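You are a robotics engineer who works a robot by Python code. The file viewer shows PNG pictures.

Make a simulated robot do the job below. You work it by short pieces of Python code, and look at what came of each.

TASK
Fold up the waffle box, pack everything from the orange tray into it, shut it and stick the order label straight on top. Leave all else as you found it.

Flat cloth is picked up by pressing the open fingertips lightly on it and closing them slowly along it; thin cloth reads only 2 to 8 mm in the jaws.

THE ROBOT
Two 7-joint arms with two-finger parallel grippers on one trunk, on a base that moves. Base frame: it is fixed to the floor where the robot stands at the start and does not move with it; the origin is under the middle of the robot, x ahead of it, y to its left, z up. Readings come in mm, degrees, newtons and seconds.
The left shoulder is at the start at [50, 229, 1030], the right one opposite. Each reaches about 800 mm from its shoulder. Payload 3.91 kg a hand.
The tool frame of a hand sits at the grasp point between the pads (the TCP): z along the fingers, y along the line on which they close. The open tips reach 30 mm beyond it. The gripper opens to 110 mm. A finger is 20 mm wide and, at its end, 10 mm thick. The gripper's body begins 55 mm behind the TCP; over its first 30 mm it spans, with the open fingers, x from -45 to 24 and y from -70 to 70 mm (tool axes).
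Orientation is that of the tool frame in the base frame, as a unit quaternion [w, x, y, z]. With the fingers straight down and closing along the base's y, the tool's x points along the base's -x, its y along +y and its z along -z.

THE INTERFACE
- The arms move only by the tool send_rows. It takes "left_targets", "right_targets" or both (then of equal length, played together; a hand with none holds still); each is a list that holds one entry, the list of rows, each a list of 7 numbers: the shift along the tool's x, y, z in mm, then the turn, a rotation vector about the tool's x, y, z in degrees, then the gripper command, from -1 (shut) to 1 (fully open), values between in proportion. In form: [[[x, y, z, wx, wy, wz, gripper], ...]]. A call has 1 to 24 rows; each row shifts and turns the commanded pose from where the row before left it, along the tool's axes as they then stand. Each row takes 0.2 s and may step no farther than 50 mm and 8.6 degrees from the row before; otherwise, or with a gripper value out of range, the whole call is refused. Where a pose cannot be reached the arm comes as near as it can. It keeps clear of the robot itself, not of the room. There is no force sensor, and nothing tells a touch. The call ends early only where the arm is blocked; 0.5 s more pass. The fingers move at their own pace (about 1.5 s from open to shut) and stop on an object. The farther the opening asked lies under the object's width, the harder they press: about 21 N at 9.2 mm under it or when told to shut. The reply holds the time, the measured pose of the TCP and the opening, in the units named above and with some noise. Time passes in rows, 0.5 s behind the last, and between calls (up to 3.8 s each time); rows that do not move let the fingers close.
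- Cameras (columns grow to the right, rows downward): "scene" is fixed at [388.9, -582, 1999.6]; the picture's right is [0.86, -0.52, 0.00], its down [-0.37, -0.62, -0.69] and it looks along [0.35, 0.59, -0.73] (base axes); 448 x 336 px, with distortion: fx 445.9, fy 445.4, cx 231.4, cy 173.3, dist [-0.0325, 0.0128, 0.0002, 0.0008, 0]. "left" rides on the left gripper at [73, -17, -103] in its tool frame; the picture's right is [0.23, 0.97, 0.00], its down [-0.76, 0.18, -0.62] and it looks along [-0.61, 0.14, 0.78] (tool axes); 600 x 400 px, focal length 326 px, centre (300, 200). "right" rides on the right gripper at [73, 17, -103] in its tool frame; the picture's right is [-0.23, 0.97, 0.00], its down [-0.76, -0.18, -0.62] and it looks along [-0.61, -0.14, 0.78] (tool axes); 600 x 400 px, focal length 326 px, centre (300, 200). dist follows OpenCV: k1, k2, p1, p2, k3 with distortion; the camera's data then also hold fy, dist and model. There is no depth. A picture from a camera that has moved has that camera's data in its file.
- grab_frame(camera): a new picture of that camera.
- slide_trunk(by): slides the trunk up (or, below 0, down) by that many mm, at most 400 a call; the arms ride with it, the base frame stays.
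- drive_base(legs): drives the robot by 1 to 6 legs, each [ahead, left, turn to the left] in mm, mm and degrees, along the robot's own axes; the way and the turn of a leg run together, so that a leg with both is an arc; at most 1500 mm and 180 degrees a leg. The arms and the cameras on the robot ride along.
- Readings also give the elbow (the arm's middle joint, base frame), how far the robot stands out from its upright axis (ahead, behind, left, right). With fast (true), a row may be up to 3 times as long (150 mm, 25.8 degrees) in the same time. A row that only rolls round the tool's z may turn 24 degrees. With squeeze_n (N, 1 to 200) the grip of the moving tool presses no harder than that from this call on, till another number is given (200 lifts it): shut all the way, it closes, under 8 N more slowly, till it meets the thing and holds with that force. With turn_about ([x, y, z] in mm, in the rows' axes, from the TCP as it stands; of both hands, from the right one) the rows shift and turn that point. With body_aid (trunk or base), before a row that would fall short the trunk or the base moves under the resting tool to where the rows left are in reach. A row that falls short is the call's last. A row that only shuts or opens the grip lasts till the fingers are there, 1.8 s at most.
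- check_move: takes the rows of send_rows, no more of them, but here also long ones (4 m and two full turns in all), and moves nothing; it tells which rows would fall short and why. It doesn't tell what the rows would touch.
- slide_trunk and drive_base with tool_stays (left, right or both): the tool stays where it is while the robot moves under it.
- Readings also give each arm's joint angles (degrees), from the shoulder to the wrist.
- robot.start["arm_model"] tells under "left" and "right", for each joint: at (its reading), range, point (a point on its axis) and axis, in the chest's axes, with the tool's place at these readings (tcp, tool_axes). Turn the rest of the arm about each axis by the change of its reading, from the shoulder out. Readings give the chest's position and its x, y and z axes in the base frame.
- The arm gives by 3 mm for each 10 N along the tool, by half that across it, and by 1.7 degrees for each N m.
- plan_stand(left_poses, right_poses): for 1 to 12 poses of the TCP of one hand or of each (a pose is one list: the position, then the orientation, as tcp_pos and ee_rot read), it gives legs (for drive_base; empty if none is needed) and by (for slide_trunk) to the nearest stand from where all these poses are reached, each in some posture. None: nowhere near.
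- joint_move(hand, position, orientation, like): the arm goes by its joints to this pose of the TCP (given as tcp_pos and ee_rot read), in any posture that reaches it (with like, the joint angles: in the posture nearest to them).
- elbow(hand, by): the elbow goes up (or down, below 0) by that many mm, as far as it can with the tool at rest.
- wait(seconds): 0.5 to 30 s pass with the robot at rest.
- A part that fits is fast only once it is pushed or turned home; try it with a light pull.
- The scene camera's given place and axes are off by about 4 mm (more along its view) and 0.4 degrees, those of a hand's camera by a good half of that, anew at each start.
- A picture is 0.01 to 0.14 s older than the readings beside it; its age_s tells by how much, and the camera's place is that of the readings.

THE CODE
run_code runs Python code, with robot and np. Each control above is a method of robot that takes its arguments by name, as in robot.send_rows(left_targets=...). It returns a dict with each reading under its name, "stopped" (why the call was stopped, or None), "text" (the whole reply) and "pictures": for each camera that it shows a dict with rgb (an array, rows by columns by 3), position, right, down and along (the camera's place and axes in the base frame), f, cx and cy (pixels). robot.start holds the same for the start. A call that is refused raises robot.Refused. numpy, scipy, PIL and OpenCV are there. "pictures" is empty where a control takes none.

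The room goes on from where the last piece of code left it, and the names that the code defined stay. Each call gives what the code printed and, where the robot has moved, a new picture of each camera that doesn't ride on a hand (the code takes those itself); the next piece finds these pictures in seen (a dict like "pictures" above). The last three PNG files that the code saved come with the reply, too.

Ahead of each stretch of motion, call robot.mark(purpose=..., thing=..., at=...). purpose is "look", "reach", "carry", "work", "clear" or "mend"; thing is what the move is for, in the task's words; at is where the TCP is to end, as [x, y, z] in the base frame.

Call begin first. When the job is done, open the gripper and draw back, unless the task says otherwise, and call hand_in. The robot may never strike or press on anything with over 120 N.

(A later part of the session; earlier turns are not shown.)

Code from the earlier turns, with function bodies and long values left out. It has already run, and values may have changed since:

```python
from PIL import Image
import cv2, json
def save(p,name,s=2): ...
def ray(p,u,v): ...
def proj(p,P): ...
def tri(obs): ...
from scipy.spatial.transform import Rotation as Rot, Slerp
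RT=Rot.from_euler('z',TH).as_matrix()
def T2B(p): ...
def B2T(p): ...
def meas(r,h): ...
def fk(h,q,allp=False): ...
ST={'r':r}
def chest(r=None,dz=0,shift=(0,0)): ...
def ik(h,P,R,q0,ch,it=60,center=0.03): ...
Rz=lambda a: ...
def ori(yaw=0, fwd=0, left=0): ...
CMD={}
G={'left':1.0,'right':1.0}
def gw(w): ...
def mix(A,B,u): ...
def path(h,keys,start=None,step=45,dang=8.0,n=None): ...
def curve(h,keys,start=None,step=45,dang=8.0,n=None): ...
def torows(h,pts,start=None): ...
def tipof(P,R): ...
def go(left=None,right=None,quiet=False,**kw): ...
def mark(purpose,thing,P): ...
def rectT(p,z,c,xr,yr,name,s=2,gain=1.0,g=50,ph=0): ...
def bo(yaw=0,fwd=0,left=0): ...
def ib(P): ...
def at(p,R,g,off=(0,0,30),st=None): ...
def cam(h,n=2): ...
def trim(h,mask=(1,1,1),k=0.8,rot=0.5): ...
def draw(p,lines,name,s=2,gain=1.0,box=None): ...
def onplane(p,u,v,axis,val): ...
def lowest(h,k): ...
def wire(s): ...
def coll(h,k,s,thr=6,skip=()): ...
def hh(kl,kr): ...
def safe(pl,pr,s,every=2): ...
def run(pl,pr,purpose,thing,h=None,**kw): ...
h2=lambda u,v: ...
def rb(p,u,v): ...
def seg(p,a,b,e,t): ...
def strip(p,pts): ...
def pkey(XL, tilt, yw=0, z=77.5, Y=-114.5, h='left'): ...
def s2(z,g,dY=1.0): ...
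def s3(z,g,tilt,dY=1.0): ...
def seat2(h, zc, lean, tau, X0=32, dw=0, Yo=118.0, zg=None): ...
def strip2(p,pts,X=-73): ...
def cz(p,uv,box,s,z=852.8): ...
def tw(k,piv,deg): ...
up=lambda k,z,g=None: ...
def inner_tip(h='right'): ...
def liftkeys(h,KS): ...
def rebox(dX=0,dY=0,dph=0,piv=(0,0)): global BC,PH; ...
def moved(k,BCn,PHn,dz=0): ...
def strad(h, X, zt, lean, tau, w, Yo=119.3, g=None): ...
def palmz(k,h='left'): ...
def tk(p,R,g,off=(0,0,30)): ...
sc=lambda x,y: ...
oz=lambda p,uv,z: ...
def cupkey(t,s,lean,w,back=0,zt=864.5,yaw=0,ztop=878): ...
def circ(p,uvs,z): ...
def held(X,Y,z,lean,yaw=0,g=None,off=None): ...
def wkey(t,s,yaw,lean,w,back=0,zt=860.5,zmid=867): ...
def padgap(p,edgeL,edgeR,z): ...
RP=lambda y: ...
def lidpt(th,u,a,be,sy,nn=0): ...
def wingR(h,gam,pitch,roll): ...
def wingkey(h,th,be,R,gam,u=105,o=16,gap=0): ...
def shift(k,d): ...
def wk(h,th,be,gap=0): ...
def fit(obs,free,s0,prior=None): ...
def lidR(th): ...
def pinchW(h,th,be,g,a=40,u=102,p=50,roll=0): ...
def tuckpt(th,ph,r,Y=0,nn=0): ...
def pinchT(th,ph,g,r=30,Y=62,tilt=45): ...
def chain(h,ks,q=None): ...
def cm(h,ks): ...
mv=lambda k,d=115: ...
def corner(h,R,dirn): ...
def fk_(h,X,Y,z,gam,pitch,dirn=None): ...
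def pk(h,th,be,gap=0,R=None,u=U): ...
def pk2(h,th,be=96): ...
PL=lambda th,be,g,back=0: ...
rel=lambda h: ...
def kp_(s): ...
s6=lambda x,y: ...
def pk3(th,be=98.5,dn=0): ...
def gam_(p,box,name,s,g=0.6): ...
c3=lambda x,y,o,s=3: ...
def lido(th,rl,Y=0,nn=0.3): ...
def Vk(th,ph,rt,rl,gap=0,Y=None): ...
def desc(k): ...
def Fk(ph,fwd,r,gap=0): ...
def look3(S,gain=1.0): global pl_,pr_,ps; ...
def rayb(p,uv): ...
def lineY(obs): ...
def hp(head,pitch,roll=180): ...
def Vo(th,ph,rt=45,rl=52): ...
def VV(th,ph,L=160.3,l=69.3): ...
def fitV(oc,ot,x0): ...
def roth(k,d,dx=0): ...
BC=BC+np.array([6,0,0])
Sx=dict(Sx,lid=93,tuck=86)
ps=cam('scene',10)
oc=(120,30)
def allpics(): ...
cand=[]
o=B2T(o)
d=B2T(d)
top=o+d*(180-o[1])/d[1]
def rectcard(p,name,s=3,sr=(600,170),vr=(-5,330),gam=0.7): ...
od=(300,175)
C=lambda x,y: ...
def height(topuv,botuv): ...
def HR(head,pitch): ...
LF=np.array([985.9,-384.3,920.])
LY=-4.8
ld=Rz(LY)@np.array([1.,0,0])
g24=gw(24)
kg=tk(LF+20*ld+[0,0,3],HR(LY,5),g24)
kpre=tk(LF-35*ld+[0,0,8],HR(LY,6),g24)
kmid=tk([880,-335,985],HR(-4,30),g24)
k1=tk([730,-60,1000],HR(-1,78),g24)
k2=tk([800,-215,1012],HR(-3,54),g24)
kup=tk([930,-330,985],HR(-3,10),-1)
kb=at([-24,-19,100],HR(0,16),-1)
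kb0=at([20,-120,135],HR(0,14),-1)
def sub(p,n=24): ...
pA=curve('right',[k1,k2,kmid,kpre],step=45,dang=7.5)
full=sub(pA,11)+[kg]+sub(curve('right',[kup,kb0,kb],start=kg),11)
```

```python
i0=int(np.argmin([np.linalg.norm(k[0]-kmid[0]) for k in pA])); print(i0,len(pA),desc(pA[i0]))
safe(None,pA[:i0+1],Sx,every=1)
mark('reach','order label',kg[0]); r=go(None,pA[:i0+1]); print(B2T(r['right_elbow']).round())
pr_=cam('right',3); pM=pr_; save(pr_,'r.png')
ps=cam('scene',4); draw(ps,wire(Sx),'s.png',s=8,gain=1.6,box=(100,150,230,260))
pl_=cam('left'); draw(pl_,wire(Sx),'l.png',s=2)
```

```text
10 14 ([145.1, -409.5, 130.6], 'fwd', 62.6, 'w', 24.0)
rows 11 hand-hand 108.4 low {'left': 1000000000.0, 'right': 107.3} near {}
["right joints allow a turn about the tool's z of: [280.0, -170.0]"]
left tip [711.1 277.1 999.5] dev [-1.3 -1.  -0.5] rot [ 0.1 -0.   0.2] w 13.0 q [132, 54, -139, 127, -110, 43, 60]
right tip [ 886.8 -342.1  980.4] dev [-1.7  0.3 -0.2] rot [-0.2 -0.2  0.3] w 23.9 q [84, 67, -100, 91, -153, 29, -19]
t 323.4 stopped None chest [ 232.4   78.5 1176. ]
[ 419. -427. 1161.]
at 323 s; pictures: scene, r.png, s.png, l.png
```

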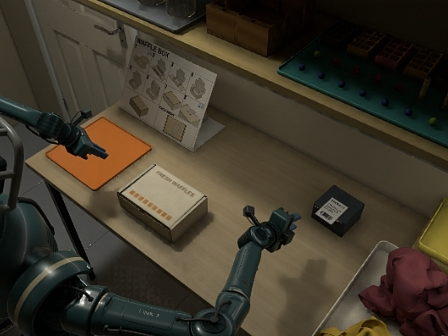

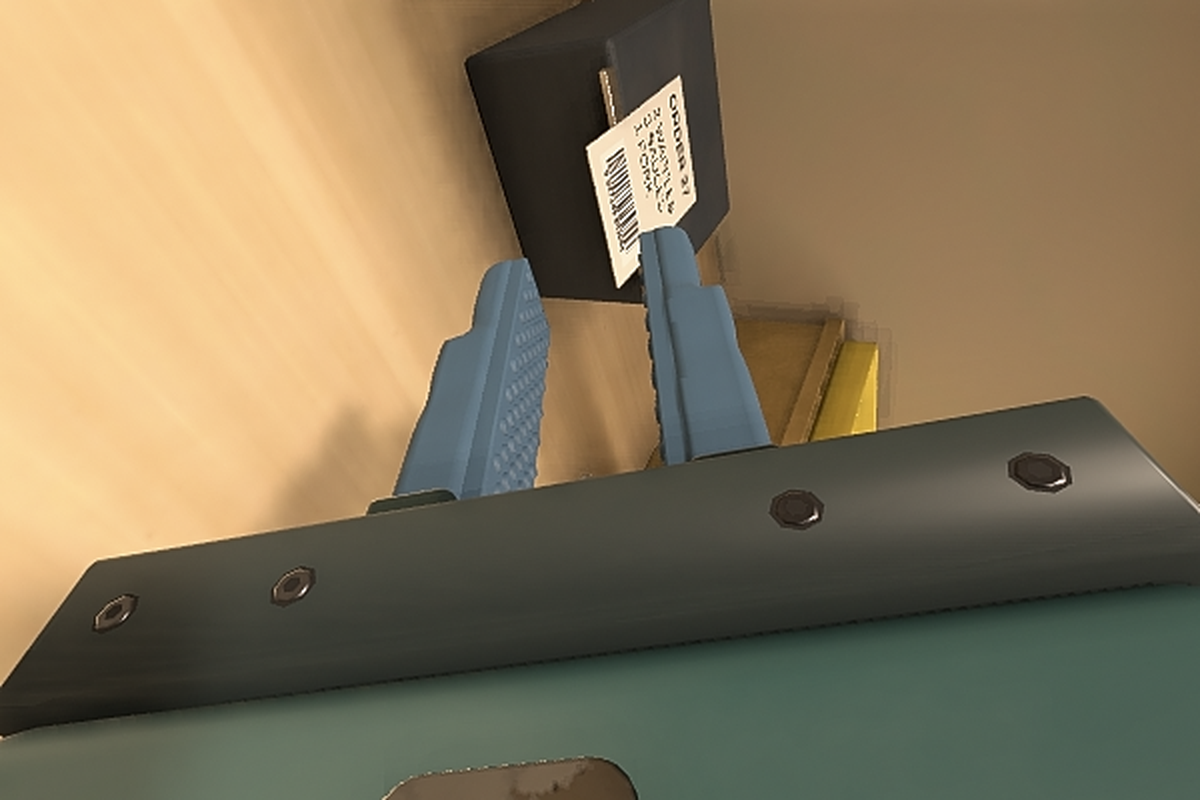

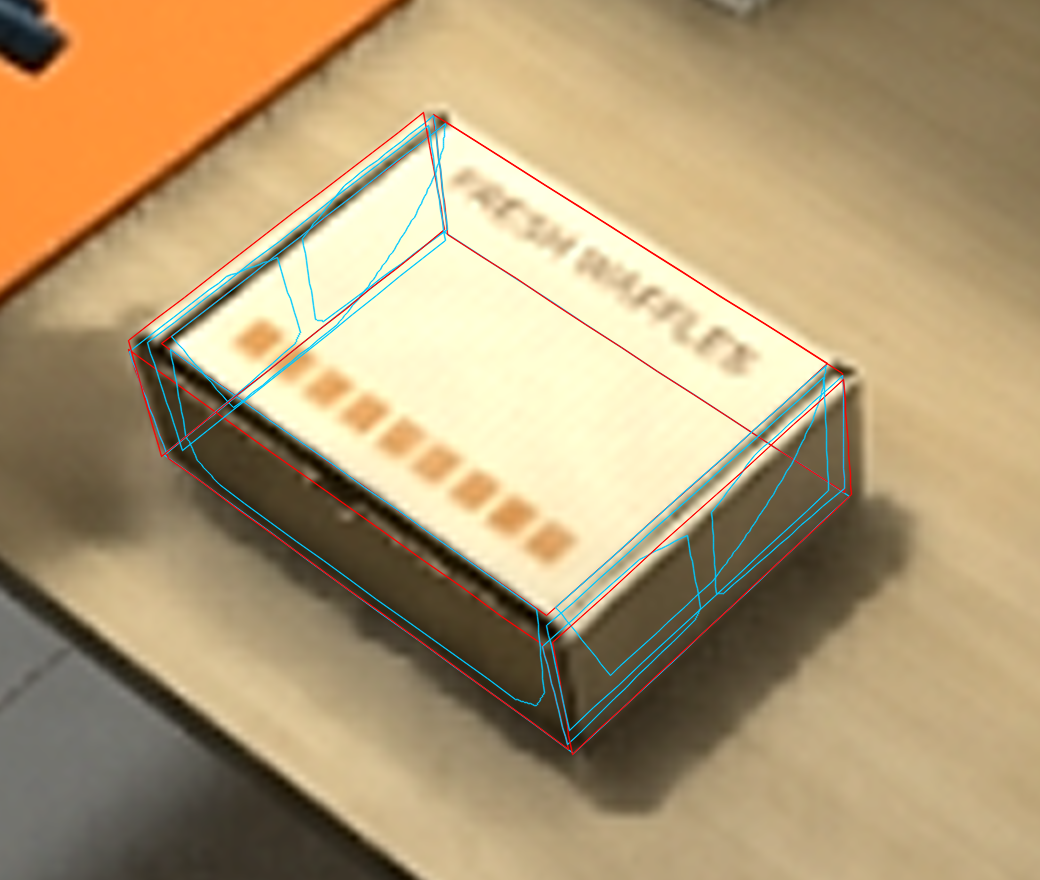

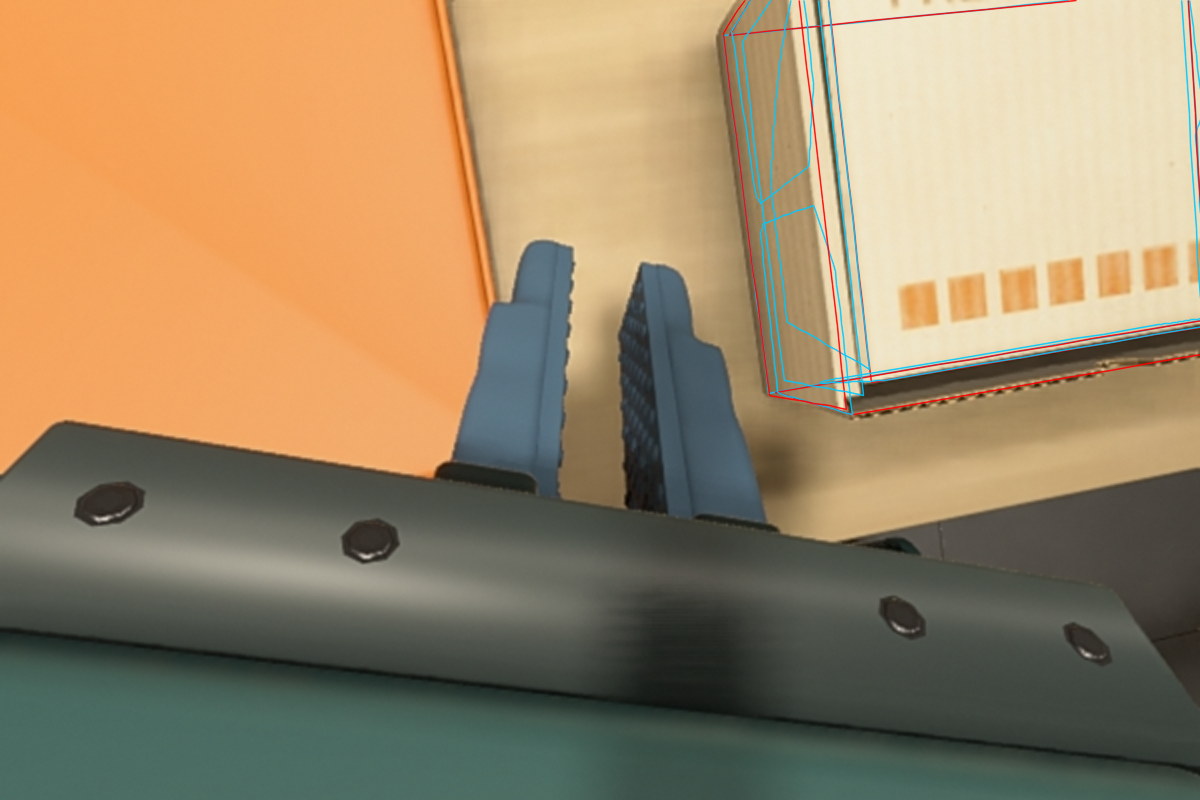

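```python
gam_(pM,(270,20,380,160),'r.png',8,1.0)
Ls=[C(*uv) for uv in((207,542),(441,703),(682,456),(455,308))]
Lr=[h2(586,147),h2(618,289),h2(696,199),h2(680,75)]
Lc=[]
for a,b in zip(Ls,Lr):
    X,e=tri([(ps,*a),(pM,*b)]); Lc.append(B2T(X)); print(B2T(X).round(1),e,oz(pM,b,920))
print('disp bottom',oz(pM,h2(465,62),850),oz(pM,h2(540,297),850))
cm('right',pA[i0+1:]+[kg])
```

```text
[ 986.1 -354.1  924.7] [0.6, 0.6] [ 994.4 -357.3  920. ]
[ 982.1 -415.4  922.9] [1.3, 1.3] [ 988.6 -419.2  920. ]
[1072.7 -423.5  925. ] [0.8, 0.8] [1085.4 -429.7  920. ]
[1077.3 -363.3  926.2] [0.2, 0.2] [1091.6 -367.9  920. ]
disp bottom [1027.4 -330.5  850. ] [1017.8 -449.4  850. ]
right every row is in reach
at 323 s; pictures: scene, r.png
```

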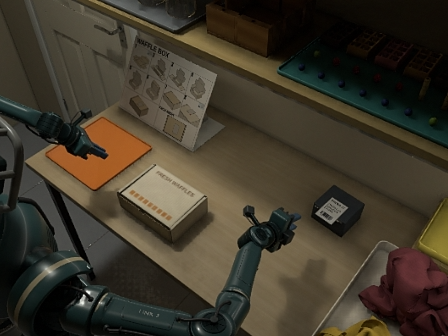

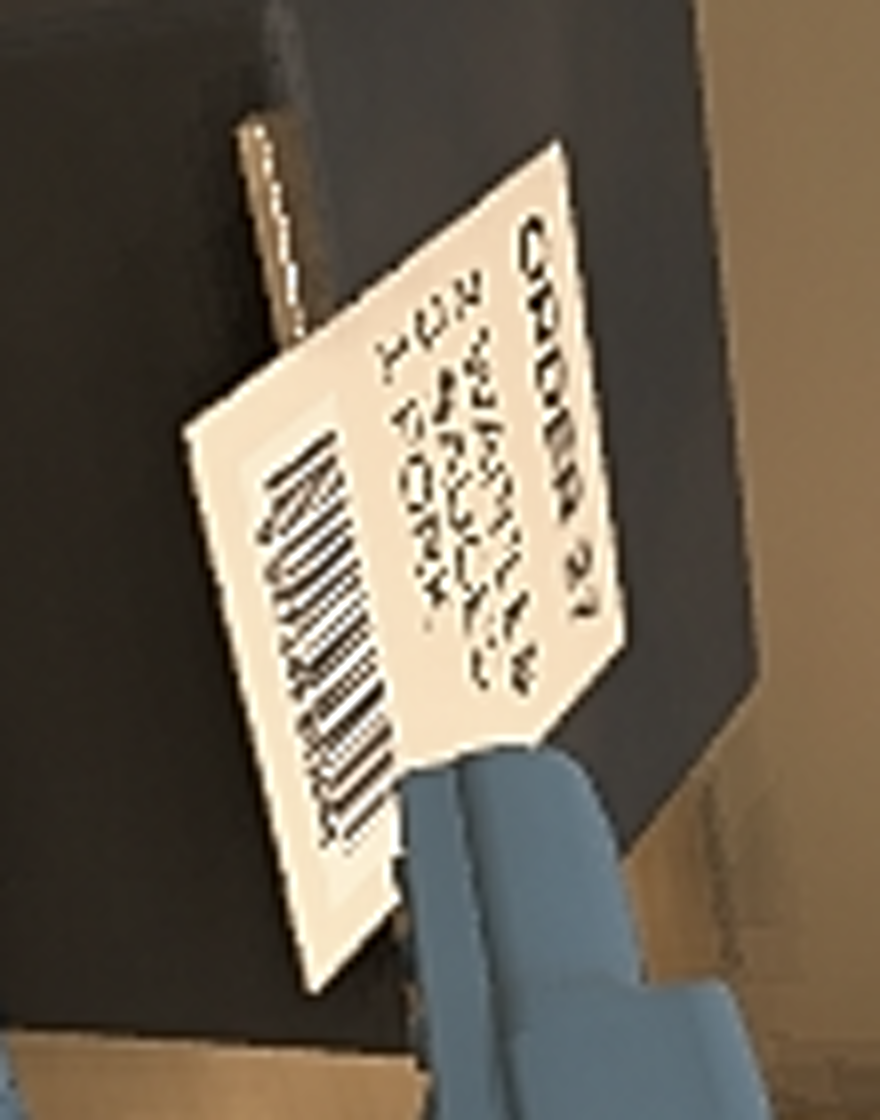

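```python
LF=np.array([984.5,-385,924.])
kg=tk(LF+18*ld+[0,0,2],HR(LY,4),g24); kpre=tk(LF-20*ld+[0,0,4],HR(LY,5),g24)
pB=curve('right',[tk([925,-372,948],HR(-4.5,14),g24),kpre],step=30,dang=6); print(len(pB),lowest('right',kg))
c=robot.check_move(right_targets=[torows('right',pB+[kg])])['text']; print(c)
if c.startswith('every'):
    r=go(None,pB); print(B2T(r['right_elbow']).round())
    pr_=cam('right',3); pP=pr_; save(pr_,'r.png'); ps2=cam('scene',2); gam_(ps2,(230,165,380,275),'s.png',8,0.6)
```

```text
4 {'f+': 88.0, 'f-': 47.6, 'body': 12.1, 'wrist': 40.2, 'cam': 84.5, 'brk': 94.9}
every row is in reach
["right joints allow a turn about the tool's z of: [360.0, -110.0]"]
left tip [711.6 276.7 999.9] dev [-0.8 -1.4 -0.1] rot [ 0.1 -0.   0.2] w 13.0 q [132, 54, -139, 127, -111, 43, 60]
right tip [ 962.9 -381.2  930.6] dev [-1.6  2.   2.6] rot [-0.1  0.   0.2] w 23.9 q [37, 36, -24, 55, -165, 1, -63]
t 326.1 stopped None chest [ 234.    78.4 1179.6]
[ 448. -329.  988.]
at 326 s; pictures: scene, r.png, s.png
```

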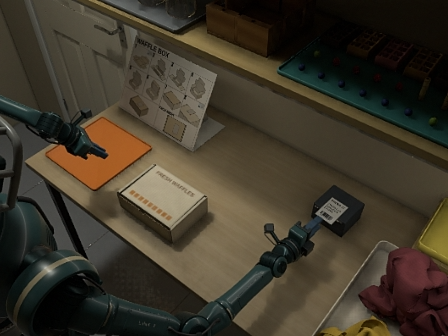

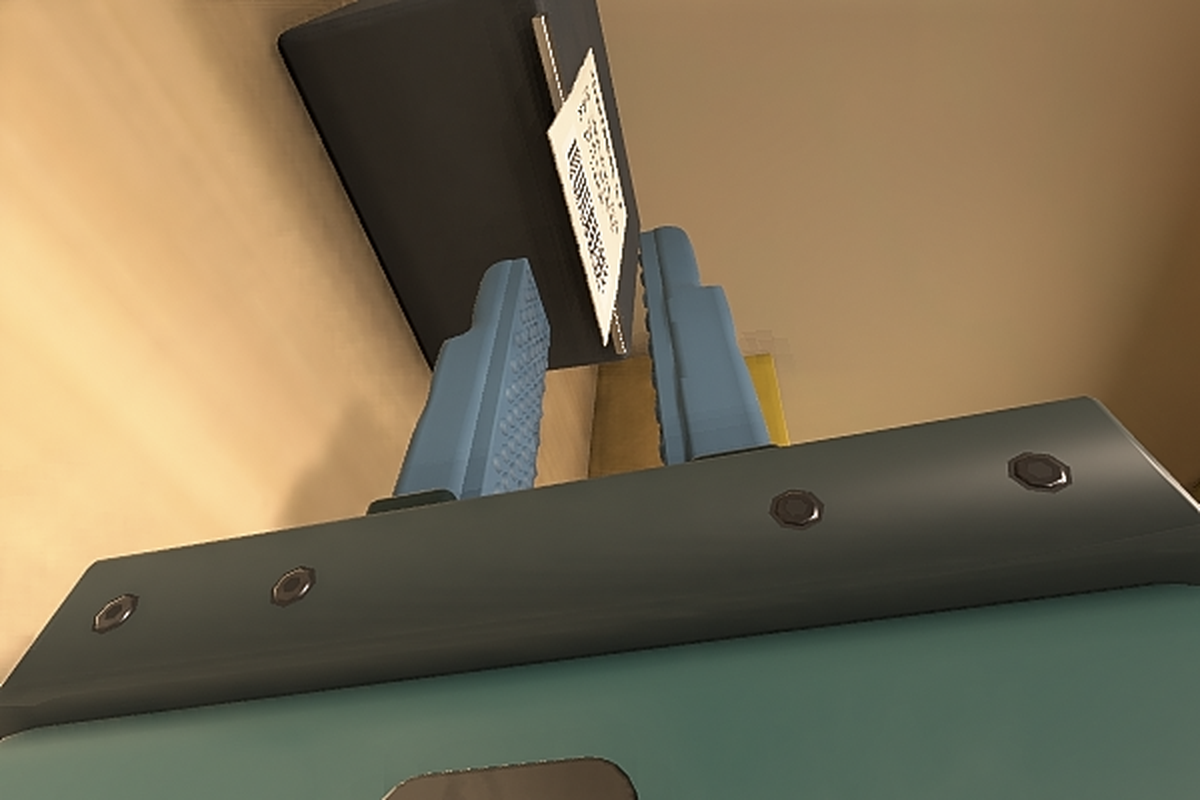

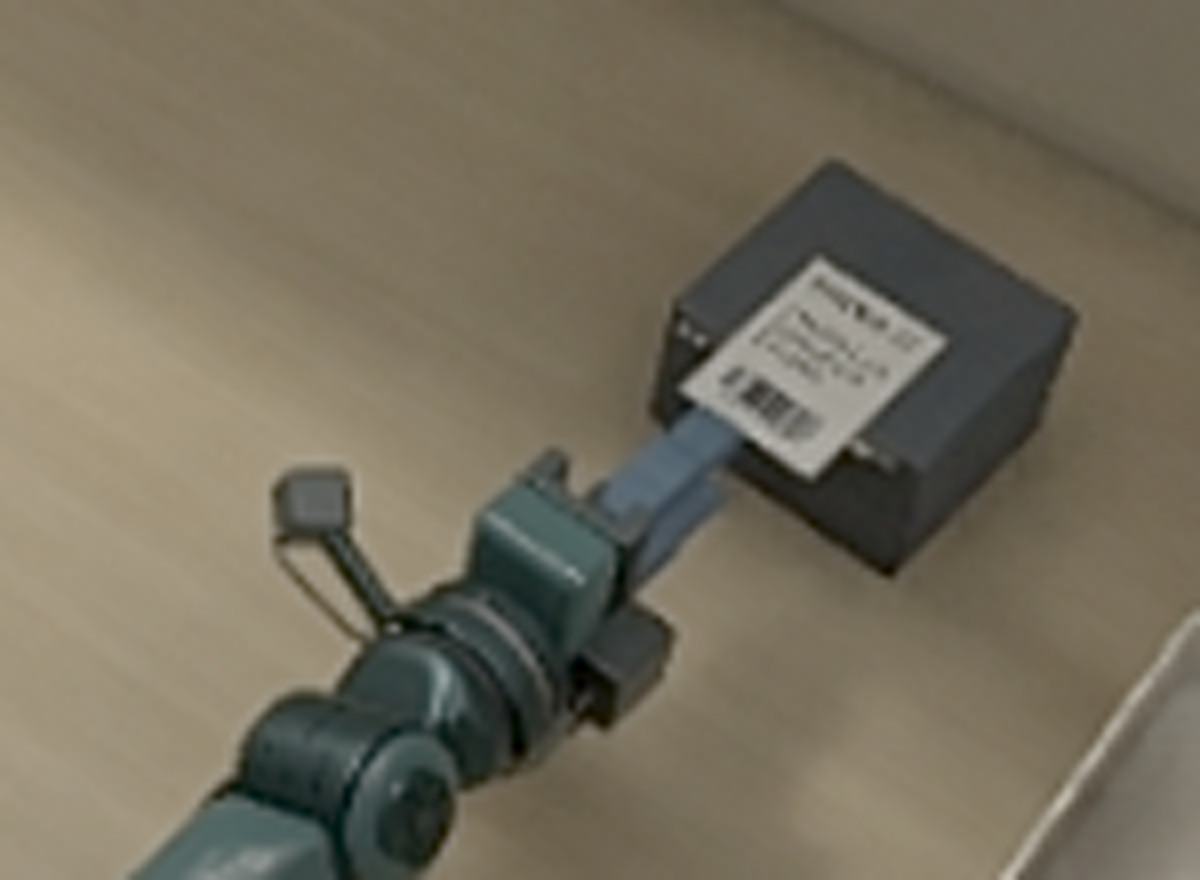

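```python
Lp=[h2(547,133),h2(605,347),h2(628,215),h2(591,47)]
for a,b,c_ in zip(Ls,Lr,Lp):
    X,e=tri([(pM,*b),(pP,*c_)]); X3,e3=tri([(ps,*a),(pM,*b),(pP,*c_)]); print(B2T(X).round(1),e,B2T(X3).round(1),e3)
X,e=tri([(pM,*h2(600,70)),(pP,*h2(532,17))]); print('bar',B2T(X).round(1),e)
cm('right',path('right',[kg],step=15))
cm('right',path('right',[kg],step=20)+sub(curve('right',[shift(kg,[-15,0,20]),kup,kb0,kb],start=kg),20))
```

```text
[ 986.5 -353.9  925.1] [0.1, 0.1] [ 985.9 -354.   925. ] [0.8, 0.5, 0.3]
[ 980.7 -413.2  925.3] [0.0, 0.0] [ 981.9 -415.2  923.9] [1.9, 0.8, 1.2]
[1069.5 -421.2  927.2] [0.1, 0.1] [1072.2 -423.2  926. ] [1.3, 0.6, 0.9]
[1076.7 -362.6  926.5] [0.2, 0.2] [1077.3 -362.9  926.3] [0.4, 0.1, 0.4]
bar [1012.9 -336.3  923.3] [0.0, 0.0]
right every row is in reach
right every row is in reach
at 326 s; pictures: scene
```

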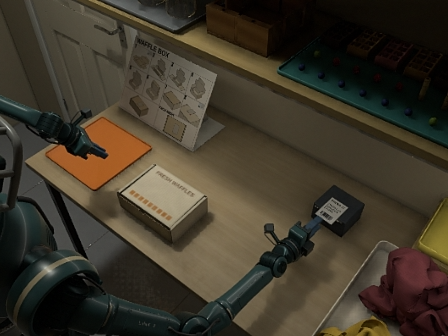

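```python
LF=np.array([983.7,-384.2,925.2]); LY=-5.2; ld=Rz(LY)@np.array([1.,0,0])
kg=tk(LF+18*ld+[0,0,1.0],HR(LY,3),g24)
trim('right',k=0.7)
mark('reach','order label',kg[0]); r=go(None,path('right',[kg],step=14)); print(B2T(r['right_elbow']).round())
P,R=meas(r,'right'); print('rel',(Rz(-LY)@(tipof(P,R)-LF)).round(1))
pr_=cam('right',2); save(pr_,'r.png')
```

```text
["right joints allow a turn about the tool's z of: [260.0, -110.0]"]
left tip [711.5 276.6 999.9] dev [-0.9 -1.5 -0.1] rot [ 0.1 -0.   0.2] w 13.0 q [132, 54, -139, 127, -111, 43, 60]
right tip [1001.8 -386.5  926.4] dev [ 0.2 -0.6  0.1] rot [-0.  -0.  -0.2] w 23.9 q [51, 31, -37, 32, -156, -12, -67]
t 327.3 stopped None chest [ 232.6   78.2 1181.1]
[ 505. -300. 1020.]
rel [18.2 -0.6  1.2]
at 327 s; pictures: scene, r.png
```

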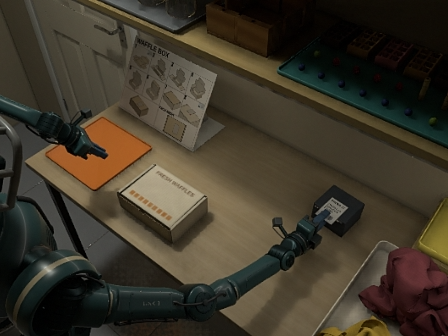

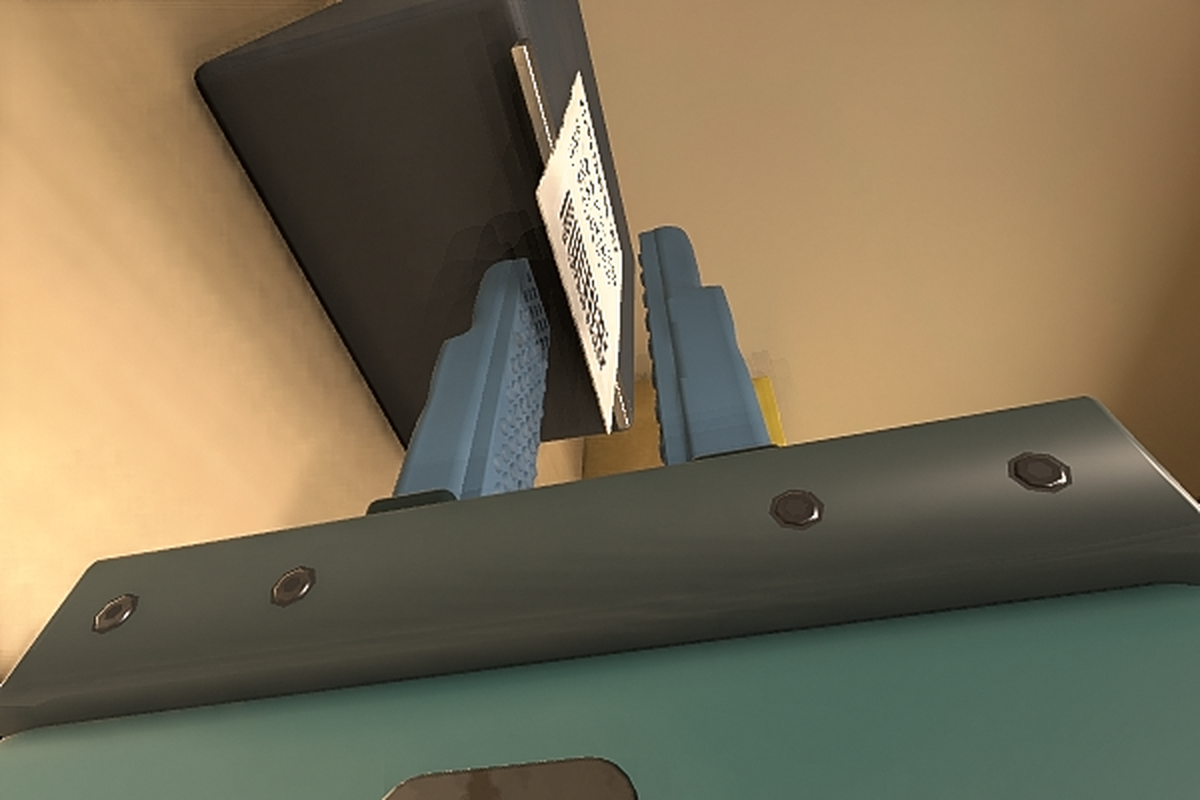

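```python
kc=(kg[0],kg[1],-1)
pC=[kc,kc]+path('right',[(kg[0]-4*ld+[0,0,7],kg[1],-1,5),(kg[0]-22*ld+[0,4,26],kg[1],-1,11)],start=kc)
r=run(None,pC,'carry','order label',squeeze_n=200); print(B2T(r['right_elbow']).round())
pr_=cam('right',2); save(pr_,'r.png'); ps2=cam('scene',4); gam_(ps2,(270,165,380,255),'s.png',10,0.6)
```

```text
["right joints allow a turn about the tool's z of: [360.0, -100.0]"]
left tip [711.6 276.7 999.9] dev [-0.8 -1.4 -0.1] rot [ 0.1 -0.   0.2] w 13.0 q [132, 54, -139, 127, -112, 43, 60]
right tip [ 980.4 -379.7  950.2] dev [ 0.7  0.3 -2. ] rot [-0.1  0.  -0.2] w 0.2 q [41, 34, -24, 51, -149, 0, -80]
t 329.6 stopped None chest [ 232.7   78.3 1181.4]
[ 468. -317.  994.]
at 330 s; pictures: scene, r.png, s.png
```

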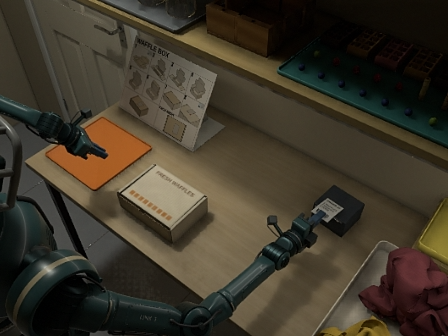

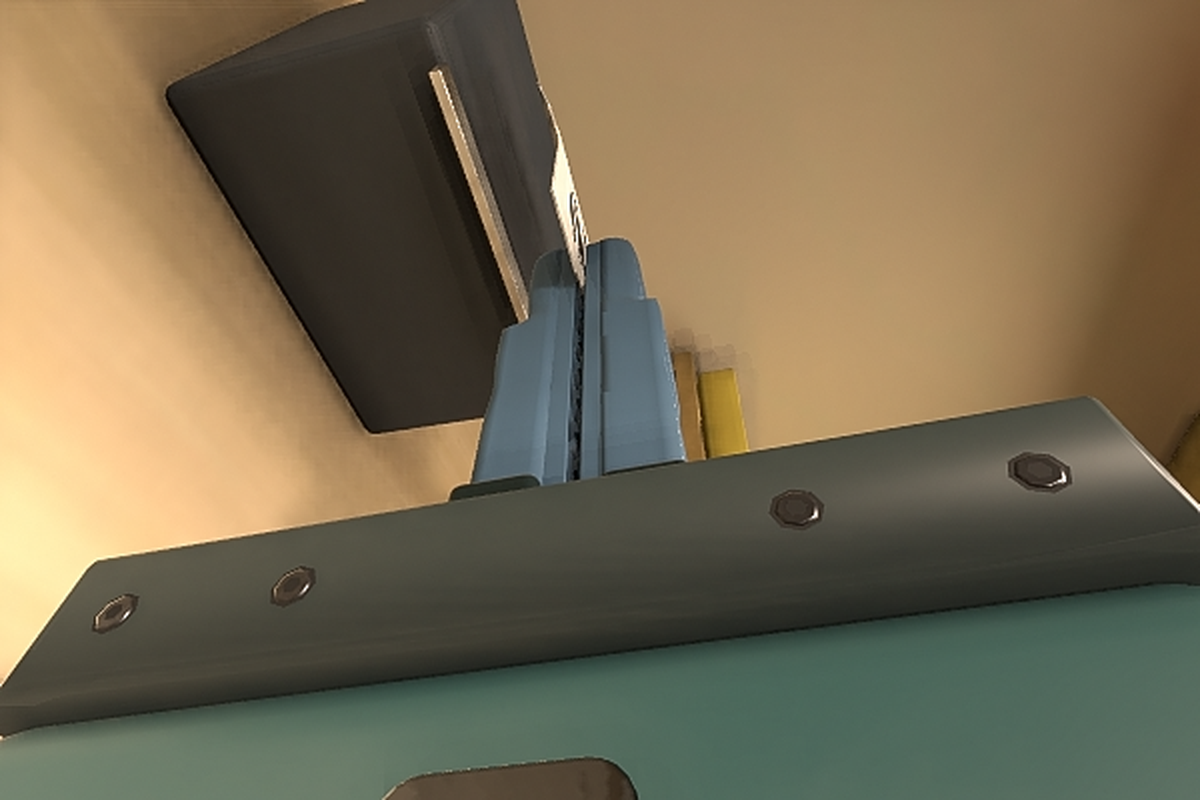

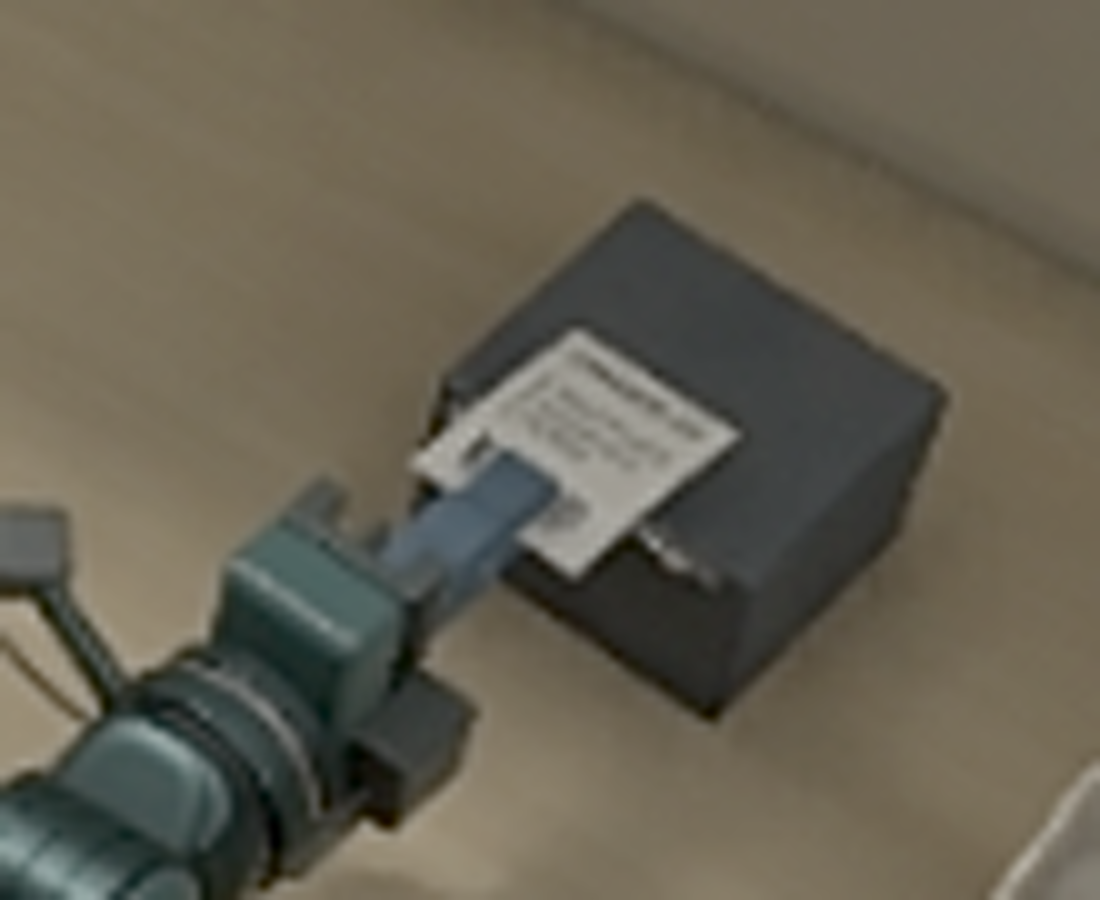

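```python
P,R=meas(ST['r'],'right'); o2=(270,165)
for n,a,b in(('farL',(580,328),(539,85)),('nearL',(410,462),(551,187))):
    X,e=tri([(ps2,*c3(*a,o2,10)),(pr_,*h2(*b))]); print(n,(R.T@(B2T(X)-P)).round(1),B2T(X).round(1),e)
gam_(pr_,(255,30,315,150),'r.png',9,1.0)
ps=cam('scene',8)
rectT(ps,924,BC[:2],(-110,110),(-145,145),'s.png',s=4,gain=0.95,g=25)
pl_=cam('left',3); rectT(pl_,924,BC[:2],(-110,110),(-145,145),'l.png',s=4,gain=0.95,g=25)
```

```text
farL [ 28.9  -8.7 103.2] [1055.5 -357.8  937.6] [0.2, 0.2]
nearL [30.   0.1 13.4] [ 966.8 -348.3  951.2] [0.6, 0.6]
at 330 s; pictures: r.png, s.png, l.png
```

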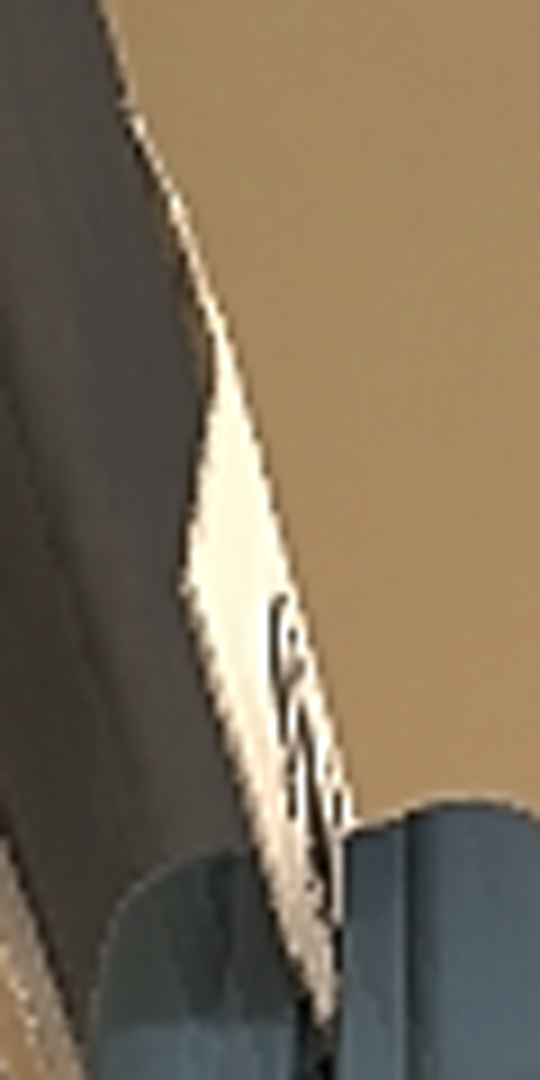

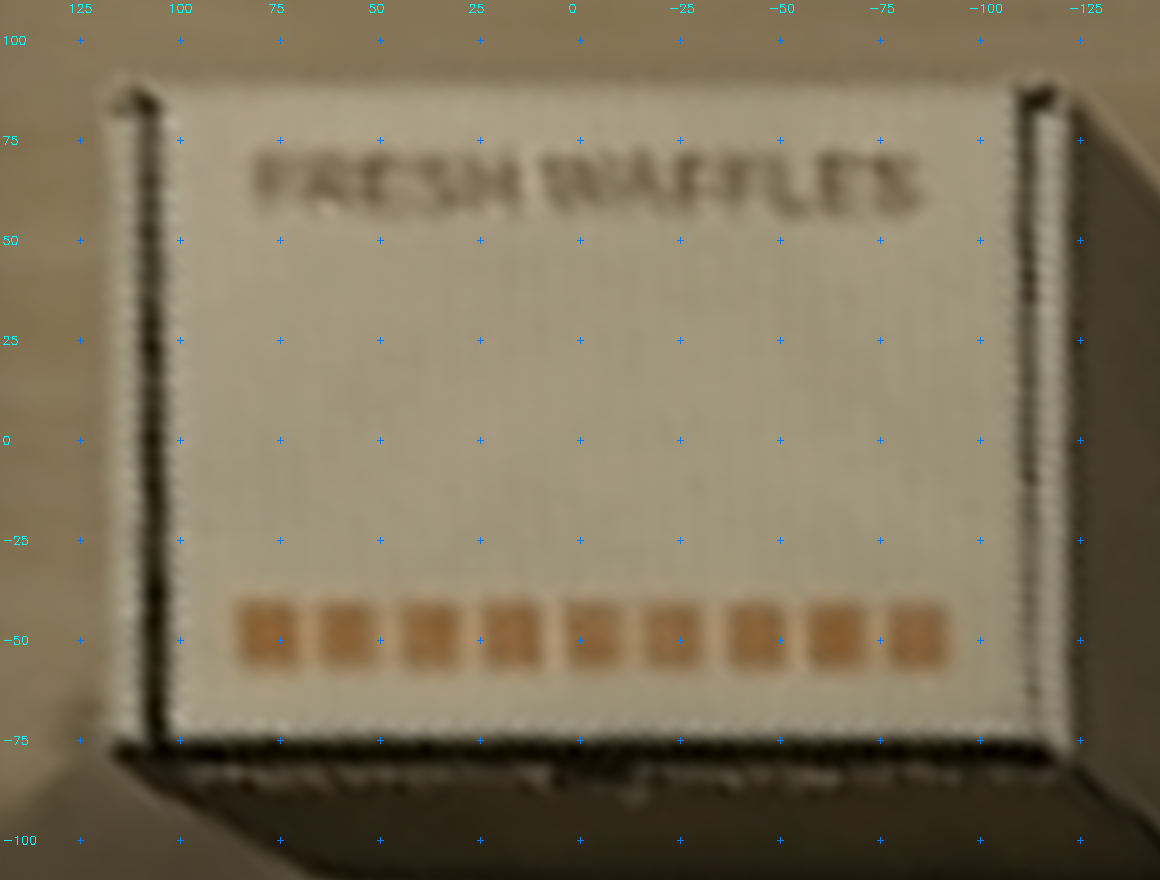

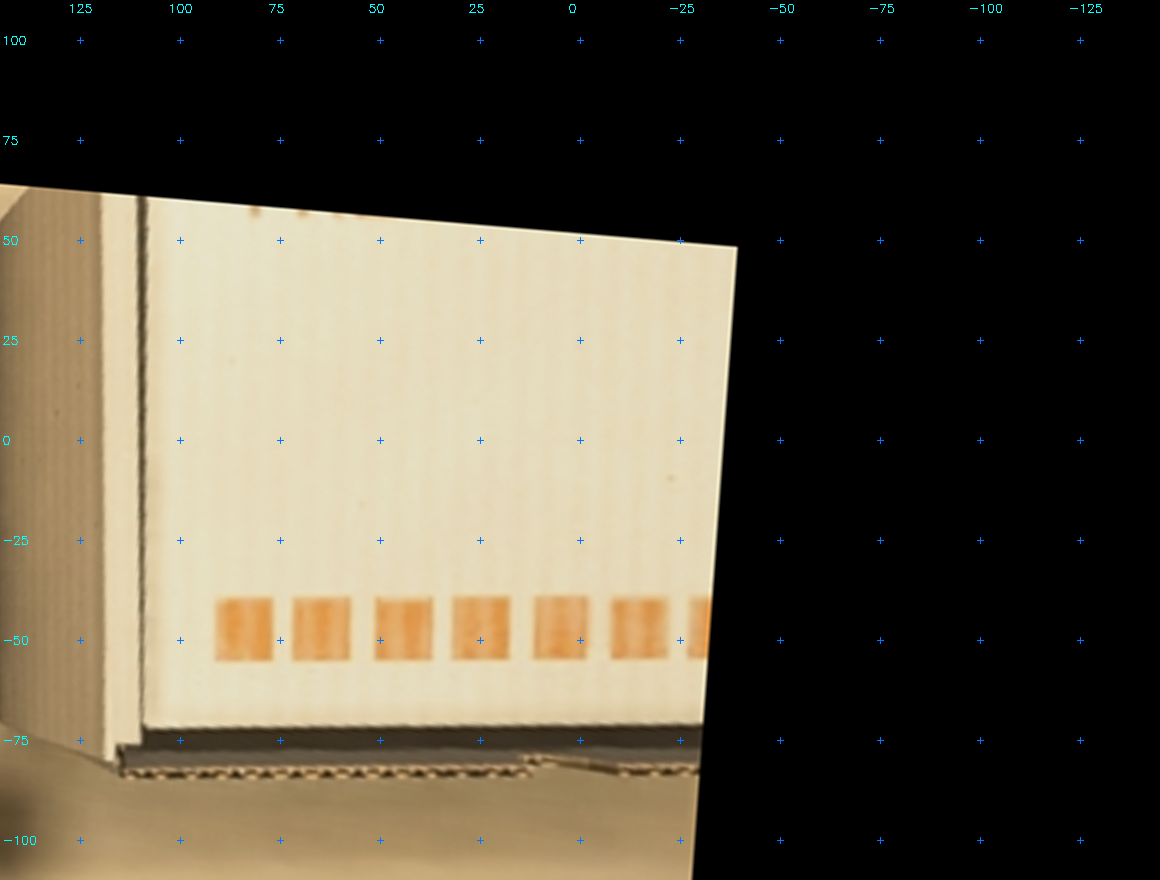

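```python
PH=0.3; LXC,LYC=7.5,-19; XF=LXC+45
zl=lambda X:74.5-(85-X)*0.023
Rp_=Rz(PH)@HR(0.3,12)
kpp=at([XF-69.6,LYC+0.3,zl(XF)+23.7+9],Rp_,-1)
keysR=[tk([915,-330,985],HR(-4,7),-1),tk([790,-170,1000],HR(-1.5,11),-1),at([-16,-75,128],Rp_,-1),kpp]
pR=curve('right',keysR,step=38,dang=6); print(len(pR))
g13=G['left']; RLp=bo(180,10)
kh=at([42,48,145],RLp,g13)
pL=curve('left',[at([15,135,158],mix(CMD['left'][1],RLp,.6),g13),kh],step=30,dang=6,n=len(pR))
print(robot.check_move(left_targets=[torows('left',pL)],right_targets=[torows('right',pR)])['text'])
safe(pL,pR,Sx,every=1)
kpl=at([XF-71.9,LYC+0.3,zl(XF)+15],Rp_,-1); kout=at([-75,LYC-5,100],Rp_,gw(8))
cm('right',pR+[kpl,kout]); cm('left',pL+[at([42,LYC,90],RLp,g13),at([42,LYC,72],RLp,g13),at([-30,LYC,70],RLp,g13)])
print(coll('right',kpl,Sx,12),hh(at([42,LYC,72],RLp,g13),kpl))
chain('right',keysR+[kpl,kout])
```

```text
14
every row is in reach
rows 14 hand-hand 67.6 low {'left': 143.3, 'right': 55.7} near {}
right every row is in reach
left every row is in reach
{'F': {'f-': 8.6}, 'lid': {'f-': 5.3}, 'tuck': {'f-': 6.4}} 43.8
right [ 170. -398.  135.] [  24.   15.   13.   85. -149.   31. -110.] 0.0 15.0
right [  45. -237.  150.] [   7.  -17.   13.  124. -164.   51. -114.] 29.6 0.0
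right [-16. -75. 128.] [ -20.  -23.  -11.  129. -164.   37. -127.] 54.0 0.0
right [-17. -19. 106.] [ -26.  -23.  -13.  121. -164.   26. -140.] 100.6 0.0
right [-19. -19.  89.] [ -26.  -23.  -11.  119. -164.   23. -142.] 99.1 0.0
right [-75. -24. 100.] [ -44.  -23.  -22.  128. -164.   19. -148.] 105.0 0.0
at 330 s; pictures: scene
```

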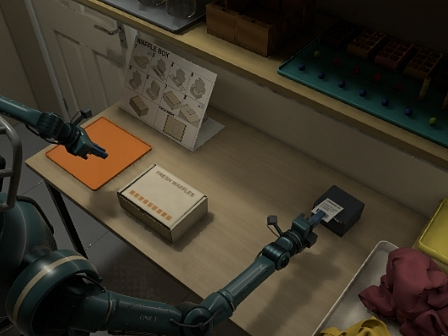

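```python
mark('carry','order label',kpp[0]); r=go(pL,pR); print(B2T(r['right_elbow']).round(),B2T(r['left_elbow']).round())
ps=cam('scene',3); pl_=cam('left',3); pr_=cam('right',2)
save(pl_,'l.png'); save(pr_,'r.png'); gam_(ps,(70,110,250,280),'s.png',6,0.6)
```

```text
["left joints allow a turn about the tool's z of: [230.0, -120.0]", "right joints allow a turn about the tool's z of: [280.0, -60.0]"]
left tip [785.3 113.8 995.8] dev [ 0.2 -1.4  0.9] rot [-0.   0.2 -0.1] w 13.0 q [110, 12, -115, 76, -74, 71, 60]
right tip [726.9  48.5 956.5] dev [ 0.5  0.3 -0.1] rot [ 0.1 -0.2 -0.1] w 0.2 q [74, 18, -112, 117, -11, -100, -161]
t 335.9 stopped None chest [ 233.2   77.9 1183.3]
[ 568. -233. 1098.] [ 577.  350. 1280.]
at 336 s; pictures: scene, l.png, r.png, s.png
```

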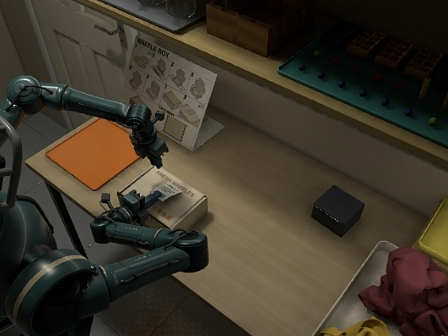

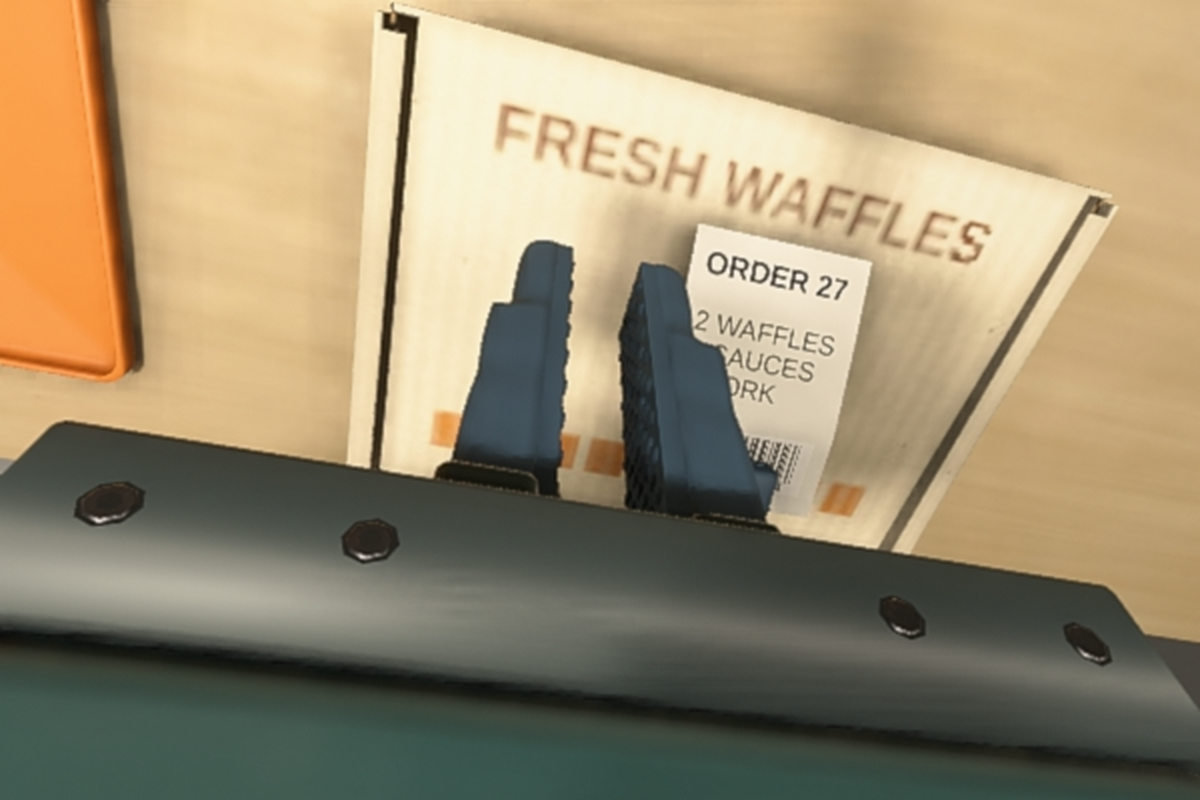

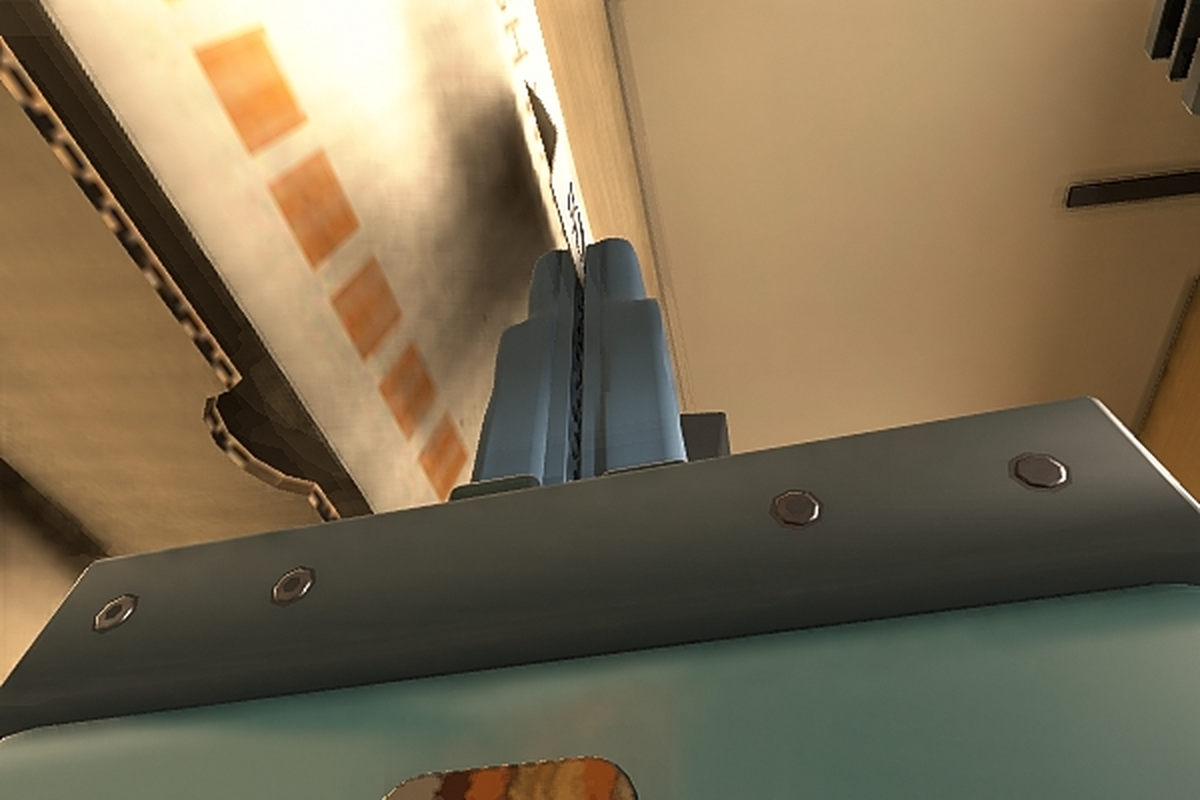

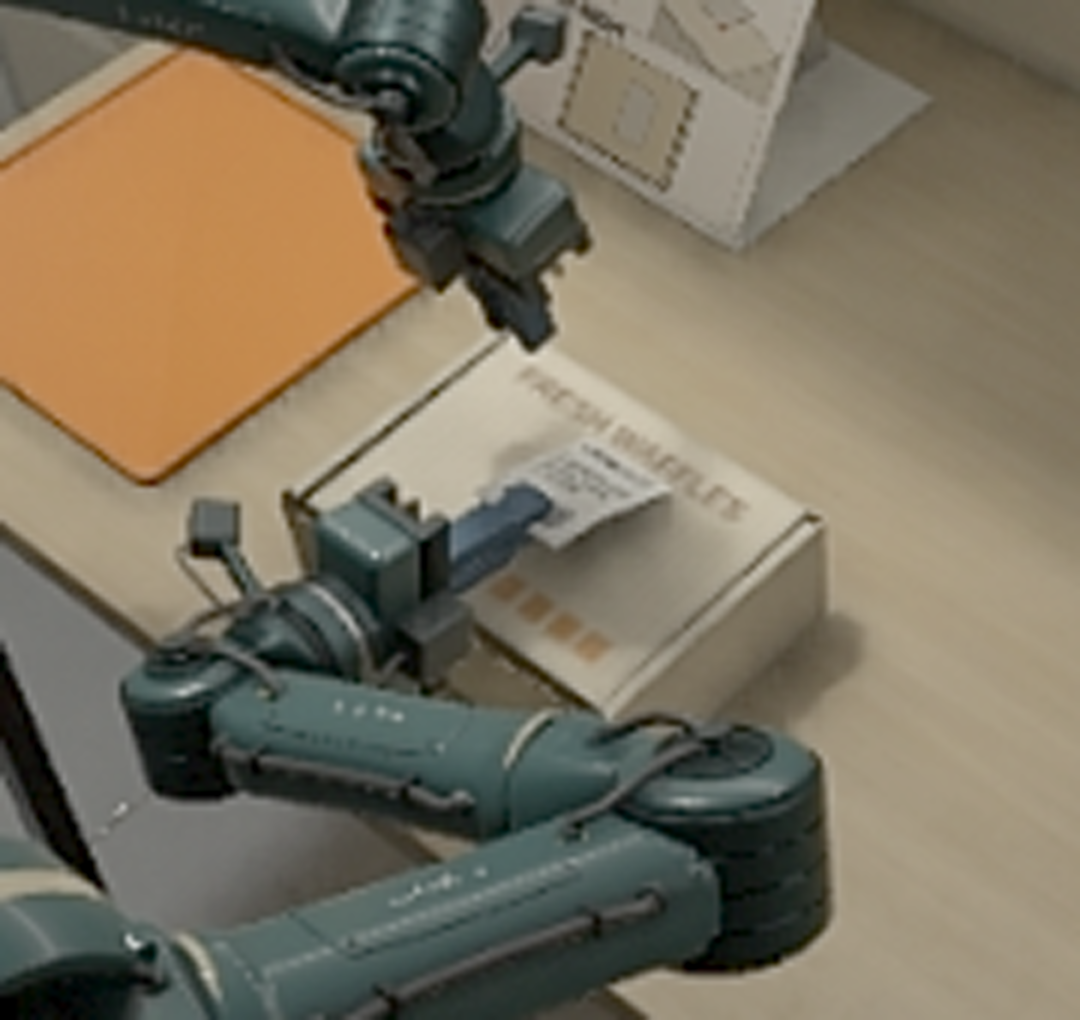

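```python
X,e=tri([(pl_,*h2(698,223)),(pr_,*h2(526,81))]); fl=ib(B2T(X)); print('farL',fl.round(1),e)
a=onplane(pl_,*h2(698,223),2,fl[2]); b=onplane(pl_,*h2(872,261),2,fl[2]); print(a,b,'yaw',np.degrees(np.arctan2(b[0]-a[0],a[1]-b[1])).round(2))
P,R=meas(ST['r'],'right'); zn=ib(P+R@[-30,0,13.4])[2]; n_=onplane(pl_,*h2(809,514),2,zn); print('nearR',n_,ib(P+R@[-30,0,13.4]).round(1))
e1=onplane(pl_,*h2(420,14),2,74.5); e2=onplane(pl_,*h2(1090,190),2,74.5); print('back edge',e1,e2,np.degrees(np.arctan2(e2[0]-e1[0],e1[1]-e2[1])).round(2))
for uv in((410,40),(376,465),(1092,215),(886,548)): print(onplane(pl_,*h2(*uv),2,73))
rectT(pl_,923.5,BC[:2],(-90,110),(-135,135),'l.png',s=4,gain=0.95,g=25,ph=PH)
```

```text
farL [49.2 13.9 79.2] [0.3, 0.3]
[49.2 14.3 79.2] [ 49.9 -45.2  79.2] yaw 0.67
nearR [-31.7 -45.8 109.8] [-32.7 -48.5 109.8]
back edge [ 86.3 105.2  74.5] [  85.9 -106.8   74.5] -0.11
[ 79.3 107.7  73. ]
[-69.  107.6  73. ]
[  78.9 -113.4   73. ]
[ -68.4 -108.9   73. ]
at 336 s; pictures: l.png
```

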